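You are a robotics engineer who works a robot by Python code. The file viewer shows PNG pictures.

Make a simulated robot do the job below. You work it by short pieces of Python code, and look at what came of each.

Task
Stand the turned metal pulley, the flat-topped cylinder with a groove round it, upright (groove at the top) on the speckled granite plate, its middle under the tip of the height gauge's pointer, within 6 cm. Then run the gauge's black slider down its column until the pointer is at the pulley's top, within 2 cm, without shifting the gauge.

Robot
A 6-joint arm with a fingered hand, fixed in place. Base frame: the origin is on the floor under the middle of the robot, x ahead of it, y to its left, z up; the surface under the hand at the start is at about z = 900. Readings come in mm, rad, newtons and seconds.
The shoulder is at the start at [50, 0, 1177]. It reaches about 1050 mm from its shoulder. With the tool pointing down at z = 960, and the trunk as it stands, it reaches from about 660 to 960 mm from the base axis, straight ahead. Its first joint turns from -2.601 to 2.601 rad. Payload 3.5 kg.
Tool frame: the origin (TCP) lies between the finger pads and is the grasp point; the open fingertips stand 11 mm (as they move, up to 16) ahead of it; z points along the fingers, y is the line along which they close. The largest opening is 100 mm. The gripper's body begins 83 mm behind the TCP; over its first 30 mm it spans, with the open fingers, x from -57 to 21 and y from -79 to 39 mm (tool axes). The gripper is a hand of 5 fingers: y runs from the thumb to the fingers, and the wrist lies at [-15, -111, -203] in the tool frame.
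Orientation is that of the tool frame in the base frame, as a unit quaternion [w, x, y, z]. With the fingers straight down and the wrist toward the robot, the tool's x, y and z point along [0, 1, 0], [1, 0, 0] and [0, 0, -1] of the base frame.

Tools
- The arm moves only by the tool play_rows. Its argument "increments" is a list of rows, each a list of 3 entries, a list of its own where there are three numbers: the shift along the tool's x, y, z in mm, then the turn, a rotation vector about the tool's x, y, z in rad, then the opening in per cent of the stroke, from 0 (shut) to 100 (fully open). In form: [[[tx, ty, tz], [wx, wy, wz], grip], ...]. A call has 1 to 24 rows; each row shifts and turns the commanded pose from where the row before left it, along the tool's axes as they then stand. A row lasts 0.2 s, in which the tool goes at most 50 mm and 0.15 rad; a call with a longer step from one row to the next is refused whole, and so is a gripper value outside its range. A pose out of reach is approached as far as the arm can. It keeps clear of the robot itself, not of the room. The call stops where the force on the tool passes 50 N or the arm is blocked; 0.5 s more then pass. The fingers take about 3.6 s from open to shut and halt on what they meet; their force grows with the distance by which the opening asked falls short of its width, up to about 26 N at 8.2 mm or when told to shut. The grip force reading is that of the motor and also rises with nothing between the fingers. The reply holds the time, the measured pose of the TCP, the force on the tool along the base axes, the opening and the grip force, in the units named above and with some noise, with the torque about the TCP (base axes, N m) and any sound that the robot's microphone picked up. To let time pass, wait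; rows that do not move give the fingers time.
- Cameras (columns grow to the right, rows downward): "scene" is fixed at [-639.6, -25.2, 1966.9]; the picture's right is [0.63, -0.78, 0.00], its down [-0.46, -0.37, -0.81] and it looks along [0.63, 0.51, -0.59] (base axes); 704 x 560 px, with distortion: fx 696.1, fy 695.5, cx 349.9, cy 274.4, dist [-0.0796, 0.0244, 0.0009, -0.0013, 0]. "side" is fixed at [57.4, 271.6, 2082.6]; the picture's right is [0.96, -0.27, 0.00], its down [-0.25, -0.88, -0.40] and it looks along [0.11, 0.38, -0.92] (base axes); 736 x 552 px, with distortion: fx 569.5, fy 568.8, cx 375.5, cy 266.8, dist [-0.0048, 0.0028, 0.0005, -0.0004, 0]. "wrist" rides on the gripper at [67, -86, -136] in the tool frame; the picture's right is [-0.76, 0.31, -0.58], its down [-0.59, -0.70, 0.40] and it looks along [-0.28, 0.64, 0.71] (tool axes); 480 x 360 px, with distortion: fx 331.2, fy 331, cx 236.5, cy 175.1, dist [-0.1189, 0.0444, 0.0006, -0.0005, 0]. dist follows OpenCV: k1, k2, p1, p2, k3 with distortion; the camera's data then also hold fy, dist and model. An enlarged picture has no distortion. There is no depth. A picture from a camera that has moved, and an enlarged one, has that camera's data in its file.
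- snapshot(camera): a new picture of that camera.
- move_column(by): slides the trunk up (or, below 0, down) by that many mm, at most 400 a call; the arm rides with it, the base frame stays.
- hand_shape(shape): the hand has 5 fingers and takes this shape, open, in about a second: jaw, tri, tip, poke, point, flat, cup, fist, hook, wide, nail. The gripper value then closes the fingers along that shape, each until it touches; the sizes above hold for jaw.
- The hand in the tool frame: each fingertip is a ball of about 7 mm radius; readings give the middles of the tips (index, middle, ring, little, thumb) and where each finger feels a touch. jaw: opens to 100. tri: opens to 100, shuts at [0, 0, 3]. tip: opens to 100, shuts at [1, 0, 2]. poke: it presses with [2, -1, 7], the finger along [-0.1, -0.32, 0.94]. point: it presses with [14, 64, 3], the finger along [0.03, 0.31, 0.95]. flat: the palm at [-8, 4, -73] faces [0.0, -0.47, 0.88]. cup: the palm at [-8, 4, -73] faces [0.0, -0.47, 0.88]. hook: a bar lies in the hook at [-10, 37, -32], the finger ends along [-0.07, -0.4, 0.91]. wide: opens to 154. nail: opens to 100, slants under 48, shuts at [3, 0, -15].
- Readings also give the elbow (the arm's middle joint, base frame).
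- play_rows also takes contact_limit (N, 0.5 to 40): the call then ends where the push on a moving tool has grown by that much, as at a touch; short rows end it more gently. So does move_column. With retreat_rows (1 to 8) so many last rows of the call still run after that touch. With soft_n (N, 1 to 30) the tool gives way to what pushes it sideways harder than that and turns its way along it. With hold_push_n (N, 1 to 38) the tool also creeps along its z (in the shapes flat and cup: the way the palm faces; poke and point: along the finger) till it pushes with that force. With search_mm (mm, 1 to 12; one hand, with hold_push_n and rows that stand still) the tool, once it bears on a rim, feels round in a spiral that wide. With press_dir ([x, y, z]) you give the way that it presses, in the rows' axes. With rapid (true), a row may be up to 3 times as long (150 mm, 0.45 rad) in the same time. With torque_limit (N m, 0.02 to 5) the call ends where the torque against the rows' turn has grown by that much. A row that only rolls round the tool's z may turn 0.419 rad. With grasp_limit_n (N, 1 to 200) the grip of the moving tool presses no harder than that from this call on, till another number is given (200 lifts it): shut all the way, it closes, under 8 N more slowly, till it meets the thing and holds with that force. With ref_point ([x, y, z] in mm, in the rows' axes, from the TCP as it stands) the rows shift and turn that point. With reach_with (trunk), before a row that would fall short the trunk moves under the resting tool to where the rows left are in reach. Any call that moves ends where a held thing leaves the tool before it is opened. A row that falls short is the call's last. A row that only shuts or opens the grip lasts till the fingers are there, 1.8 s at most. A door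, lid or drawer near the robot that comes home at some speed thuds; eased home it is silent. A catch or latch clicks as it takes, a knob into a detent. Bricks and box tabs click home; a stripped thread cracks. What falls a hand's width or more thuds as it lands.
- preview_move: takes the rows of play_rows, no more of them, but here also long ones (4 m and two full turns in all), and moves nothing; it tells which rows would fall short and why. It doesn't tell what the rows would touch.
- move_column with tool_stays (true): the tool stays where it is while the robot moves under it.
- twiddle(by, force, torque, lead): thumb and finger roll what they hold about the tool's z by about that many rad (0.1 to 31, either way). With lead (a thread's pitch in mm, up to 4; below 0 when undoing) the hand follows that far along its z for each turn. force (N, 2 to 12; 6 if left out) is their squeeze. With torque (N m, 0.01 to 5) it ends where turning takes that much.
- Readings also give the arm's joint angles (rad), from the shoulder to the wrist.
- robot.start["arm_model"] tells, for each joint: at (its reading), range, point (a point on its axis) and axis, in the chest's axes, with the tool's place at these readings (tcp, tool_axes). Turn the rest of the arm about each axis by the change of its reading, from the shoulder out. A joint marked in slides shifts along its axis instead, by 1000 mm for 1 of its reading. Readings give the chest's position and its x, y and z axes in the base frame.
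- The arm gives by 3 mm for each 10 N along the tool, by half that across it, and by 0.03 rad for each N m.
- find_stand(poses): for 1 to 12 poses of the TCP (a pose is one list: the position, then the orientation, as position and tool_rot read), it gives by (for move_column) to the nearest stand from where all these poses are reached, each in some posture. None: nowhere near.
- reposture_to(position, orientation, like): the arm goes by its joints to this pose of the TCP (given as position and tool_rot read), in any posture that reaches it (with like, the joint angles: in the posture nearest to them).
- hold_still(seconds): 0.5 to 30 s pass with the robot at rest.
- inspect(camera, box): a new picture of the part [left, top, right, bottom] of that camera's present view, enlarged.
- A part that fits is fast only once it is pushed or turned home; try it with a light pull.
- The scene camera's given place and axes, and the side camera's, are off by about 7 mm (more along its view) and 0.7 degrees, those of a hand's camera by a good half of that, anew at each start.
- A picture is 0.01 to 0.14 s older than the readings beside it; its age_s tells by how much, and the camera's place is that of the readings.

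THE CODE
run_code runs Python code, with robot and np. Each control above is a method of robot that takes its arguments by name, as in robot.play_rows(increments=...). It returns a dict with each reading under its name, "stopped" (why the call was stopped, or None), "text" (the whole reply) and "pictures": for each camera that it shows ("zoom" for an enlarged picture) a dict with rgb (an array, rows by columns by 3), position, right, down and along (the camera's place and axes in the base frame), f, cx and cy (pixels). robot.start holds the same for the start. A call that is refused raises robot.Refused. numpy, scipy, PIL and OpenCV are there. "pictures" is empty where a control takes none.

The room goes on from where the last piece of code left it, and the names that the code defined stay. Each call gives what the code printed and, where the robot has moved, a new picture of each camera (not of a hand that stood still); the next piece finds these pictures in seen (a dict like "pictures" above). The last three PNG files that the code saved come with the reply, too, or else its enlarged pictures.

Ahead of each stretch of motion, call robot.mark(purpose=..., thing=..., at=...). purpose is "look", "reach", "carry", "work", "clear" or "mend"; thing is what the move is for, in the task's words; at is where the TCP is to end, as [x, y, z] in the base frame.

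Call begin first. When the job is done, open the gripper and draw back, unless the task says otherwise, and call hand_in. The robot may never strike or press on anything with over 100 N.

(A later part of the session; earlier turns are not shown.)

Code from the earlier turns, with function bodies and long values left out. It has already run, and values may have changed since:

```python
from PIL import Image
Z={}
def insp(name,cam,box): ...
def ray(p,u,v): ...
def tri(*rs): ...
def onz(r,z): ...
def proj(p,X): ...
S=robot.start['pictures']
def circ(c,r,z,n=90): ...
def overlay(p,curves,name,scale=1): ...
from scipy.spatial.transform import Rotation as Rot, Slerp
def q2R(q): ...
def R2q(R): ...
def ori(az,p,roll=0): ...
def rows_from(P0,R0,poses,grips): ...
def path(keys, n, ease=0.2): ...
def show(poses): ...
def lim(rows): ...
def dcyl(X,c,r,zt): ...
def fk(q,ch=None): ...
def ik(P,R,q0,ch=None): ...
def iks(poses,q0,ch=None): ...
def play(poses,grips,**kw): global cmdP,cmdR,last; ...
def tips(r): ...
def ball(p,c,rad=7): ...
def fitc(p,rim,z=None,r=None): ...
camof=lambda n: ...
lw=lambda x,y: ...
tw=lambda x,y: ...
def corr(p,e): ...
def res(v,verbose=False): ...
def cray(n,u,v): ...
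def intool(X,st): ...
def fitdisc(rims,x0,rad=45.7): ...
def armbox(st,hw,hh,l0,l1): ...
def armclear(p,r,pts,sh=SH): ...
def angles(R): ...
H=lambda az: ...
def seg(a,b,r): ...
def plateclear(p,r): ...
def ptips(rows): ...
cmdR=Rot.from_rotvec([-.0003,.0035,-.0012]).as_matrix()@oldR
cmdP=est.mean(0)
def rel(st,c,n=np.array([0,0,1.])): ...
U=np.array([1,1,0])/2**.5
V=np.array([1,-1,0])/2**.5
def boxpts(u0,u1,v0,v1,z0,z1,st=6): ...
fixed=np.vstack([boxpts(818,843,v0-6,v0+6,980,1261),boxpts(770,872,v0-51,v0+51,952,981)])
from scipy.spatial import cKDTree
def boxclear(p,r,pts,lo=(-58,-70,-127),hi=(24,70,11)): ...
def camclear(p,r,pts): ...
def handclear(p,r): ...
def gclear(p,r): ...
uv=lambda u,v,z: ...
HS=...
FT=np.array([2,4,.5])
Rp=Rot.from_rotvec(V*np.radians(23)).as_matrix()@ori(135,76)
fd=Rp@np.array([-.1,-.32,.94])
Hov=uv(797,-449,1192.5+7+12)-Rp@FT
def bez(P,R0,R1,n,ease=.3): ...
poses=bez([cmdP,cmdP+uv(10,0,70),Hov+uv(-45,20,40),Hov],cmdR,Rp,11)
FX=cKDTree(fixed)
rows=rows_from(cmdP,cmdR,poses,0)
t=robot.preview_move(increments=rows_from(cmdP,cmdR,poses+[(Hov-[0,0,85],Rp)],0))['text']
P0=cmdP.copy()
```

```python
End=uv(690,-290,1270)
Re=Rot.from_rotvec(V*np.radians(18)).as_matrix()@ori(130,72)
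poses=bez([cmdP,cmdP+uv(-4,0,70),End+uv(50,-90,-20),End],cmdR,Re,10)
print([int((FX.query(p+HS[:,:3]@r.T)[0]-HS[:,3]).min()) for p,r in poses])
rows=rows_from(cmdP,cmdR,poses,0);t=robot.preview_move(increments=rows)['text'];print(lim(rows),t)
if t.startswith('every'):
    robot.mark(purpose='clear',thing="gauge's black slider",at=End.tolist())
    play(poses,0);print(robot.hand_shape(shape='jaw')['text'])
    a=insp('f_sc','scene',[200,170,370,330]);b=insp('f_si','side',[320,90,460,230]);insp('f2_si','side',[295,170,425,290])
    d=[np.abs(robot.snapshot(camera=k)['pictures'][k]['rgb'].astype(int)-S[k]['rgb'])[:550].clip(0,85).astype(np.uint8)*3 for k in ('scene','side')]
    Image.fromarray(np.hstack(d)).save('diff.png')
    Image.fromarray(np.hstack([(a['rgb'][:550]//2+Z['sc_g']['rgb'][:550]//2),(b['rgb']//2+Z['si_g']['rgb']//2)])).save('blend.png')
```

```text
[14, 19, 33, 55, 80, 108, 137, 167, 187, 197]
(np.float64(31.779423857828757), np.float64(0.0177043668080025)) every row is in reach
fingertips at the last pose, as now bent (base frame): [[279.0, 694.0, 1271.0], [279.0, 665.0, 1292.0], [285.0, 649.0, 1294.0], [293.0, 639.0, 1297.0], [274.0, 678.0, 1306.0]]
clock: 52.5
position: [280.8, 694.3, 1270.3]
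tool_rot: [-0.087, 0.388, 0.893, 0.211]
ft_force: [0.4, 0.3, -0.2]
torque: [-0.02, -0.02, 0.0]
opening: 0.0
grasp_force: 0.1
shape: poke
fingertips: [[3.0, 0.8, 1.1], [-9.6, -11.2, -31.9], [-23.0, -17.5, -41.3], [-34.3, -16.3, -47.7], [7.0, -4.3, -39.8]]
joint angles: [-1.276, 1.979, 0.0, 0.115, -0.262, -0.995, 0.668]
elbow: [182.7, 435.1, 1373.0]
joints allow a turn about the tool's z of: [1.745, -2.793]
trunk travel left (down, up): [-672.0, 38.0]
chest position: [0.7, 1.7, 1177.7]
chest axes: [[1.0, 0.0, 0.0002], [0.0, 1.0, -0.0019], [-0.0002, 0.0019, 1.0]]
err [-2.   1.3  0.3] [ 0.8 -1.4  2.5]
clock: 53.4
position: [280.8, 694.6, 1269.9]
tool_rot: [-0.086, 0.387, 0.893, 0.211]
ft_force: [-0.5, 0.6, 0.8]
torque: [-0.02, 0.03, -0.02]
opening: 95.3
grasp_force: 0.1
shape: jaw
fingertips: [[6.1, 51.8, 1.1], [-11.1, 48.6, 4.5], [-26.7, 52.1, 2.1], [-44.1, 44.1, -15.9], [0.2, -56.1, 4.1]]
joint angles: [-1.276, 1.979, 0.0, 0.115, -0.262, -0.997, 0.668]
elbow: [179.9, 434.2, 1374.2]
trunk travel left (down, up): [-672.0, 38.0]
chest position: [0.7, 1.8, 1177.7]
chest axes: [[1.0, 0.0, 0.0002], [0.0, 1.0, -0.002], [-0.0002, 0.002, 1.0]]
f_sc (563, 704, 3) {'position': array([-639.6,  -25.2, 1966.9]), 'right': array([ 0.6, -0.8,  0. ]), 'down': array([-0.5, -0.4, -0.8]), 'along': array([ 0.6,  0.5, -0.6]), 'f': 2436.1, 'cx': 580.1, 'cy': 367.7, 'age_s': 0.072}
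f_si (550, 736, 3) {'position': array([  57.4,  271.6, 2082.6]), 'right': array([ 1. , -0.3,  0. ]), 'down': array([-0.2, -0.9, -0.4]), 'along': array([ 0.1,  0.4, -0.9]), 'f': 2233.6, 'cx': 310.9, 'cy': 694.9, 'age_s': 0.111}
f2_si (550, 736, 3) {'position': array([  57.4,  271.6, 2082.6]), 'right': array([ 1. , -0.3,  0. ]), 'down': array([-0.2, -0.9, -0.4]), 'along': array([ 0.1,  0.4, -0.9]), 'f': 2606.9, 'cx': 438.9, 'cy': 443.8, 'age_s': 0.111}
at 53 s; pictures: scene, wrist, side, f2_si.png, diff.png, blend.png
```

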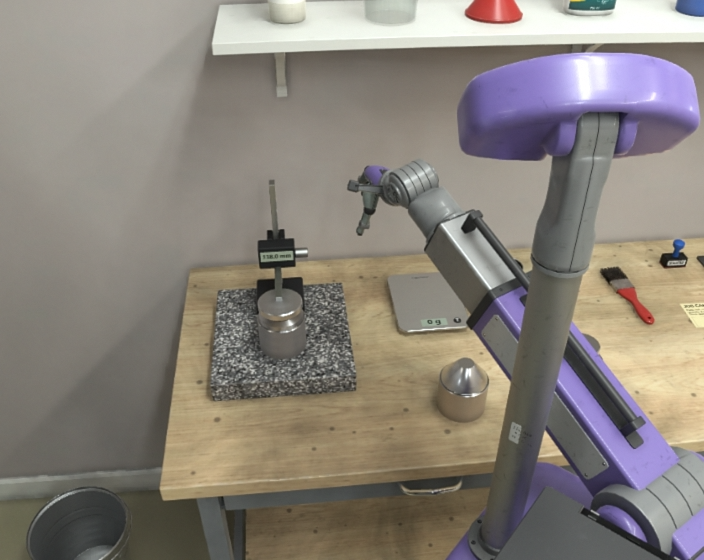

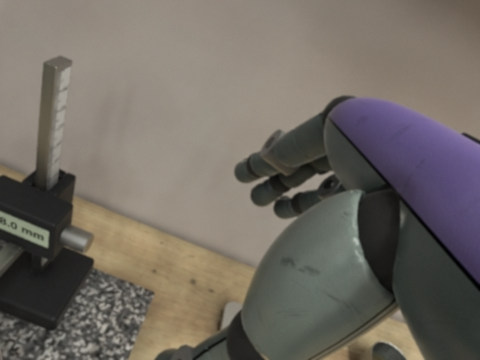

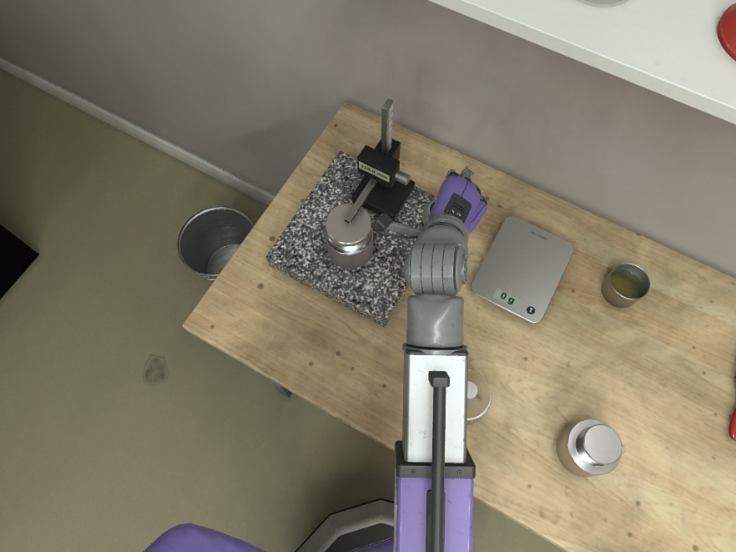

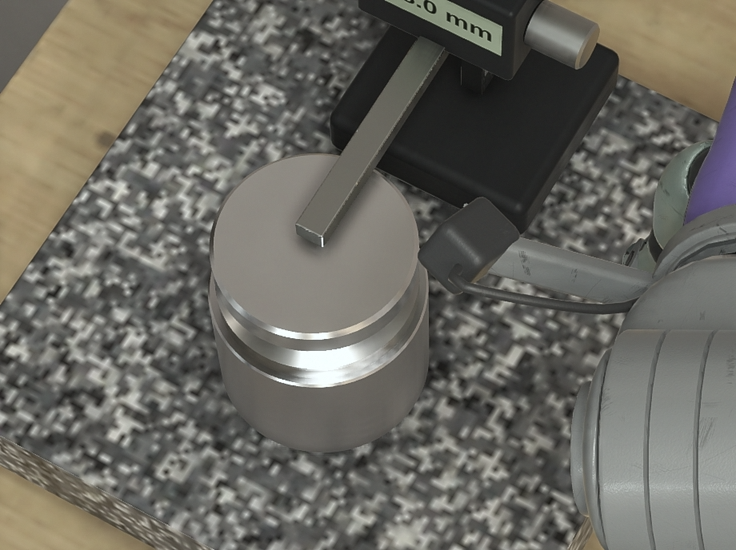

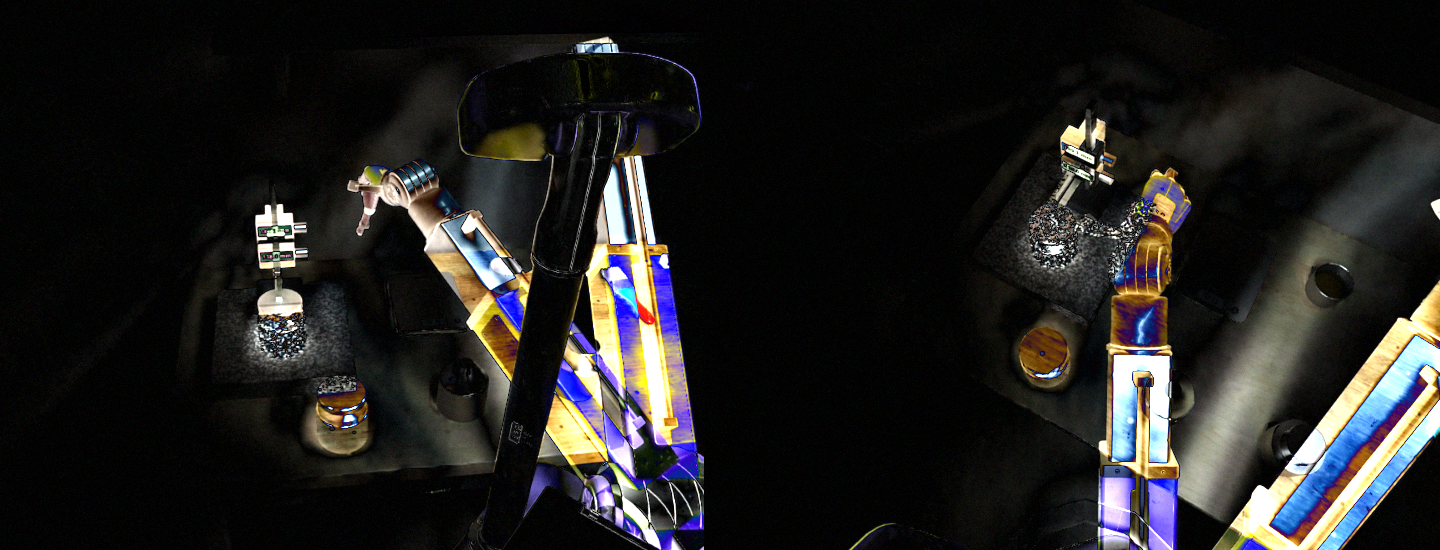

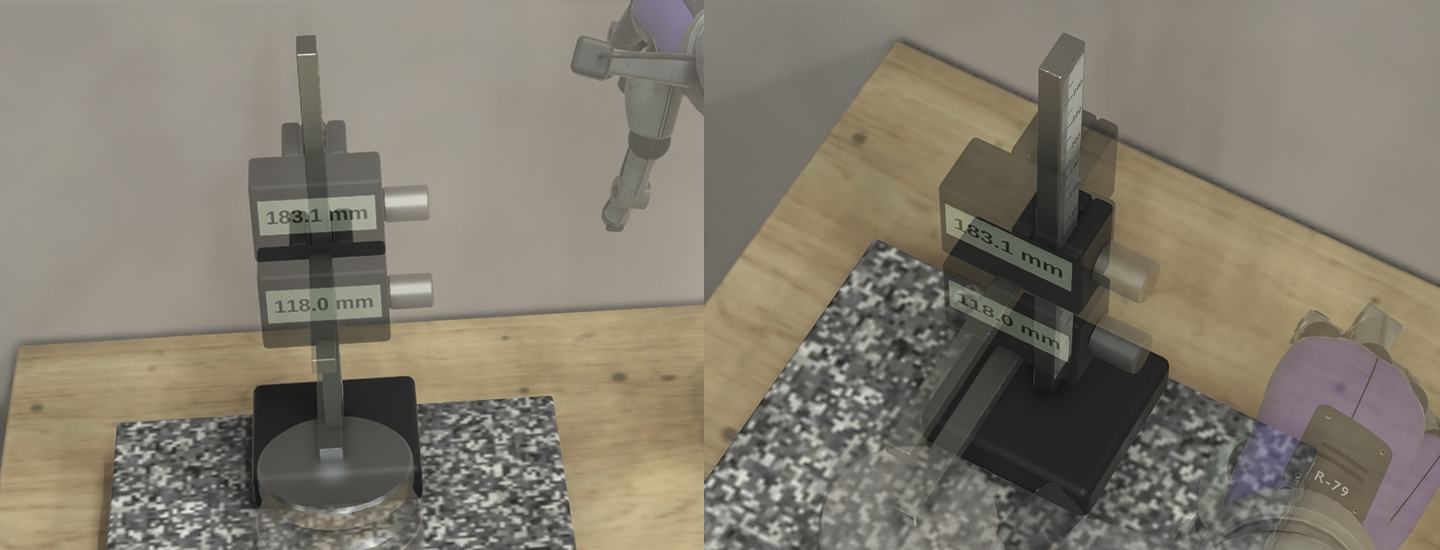

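Request:
hand_in()

```text
Handed in.
```

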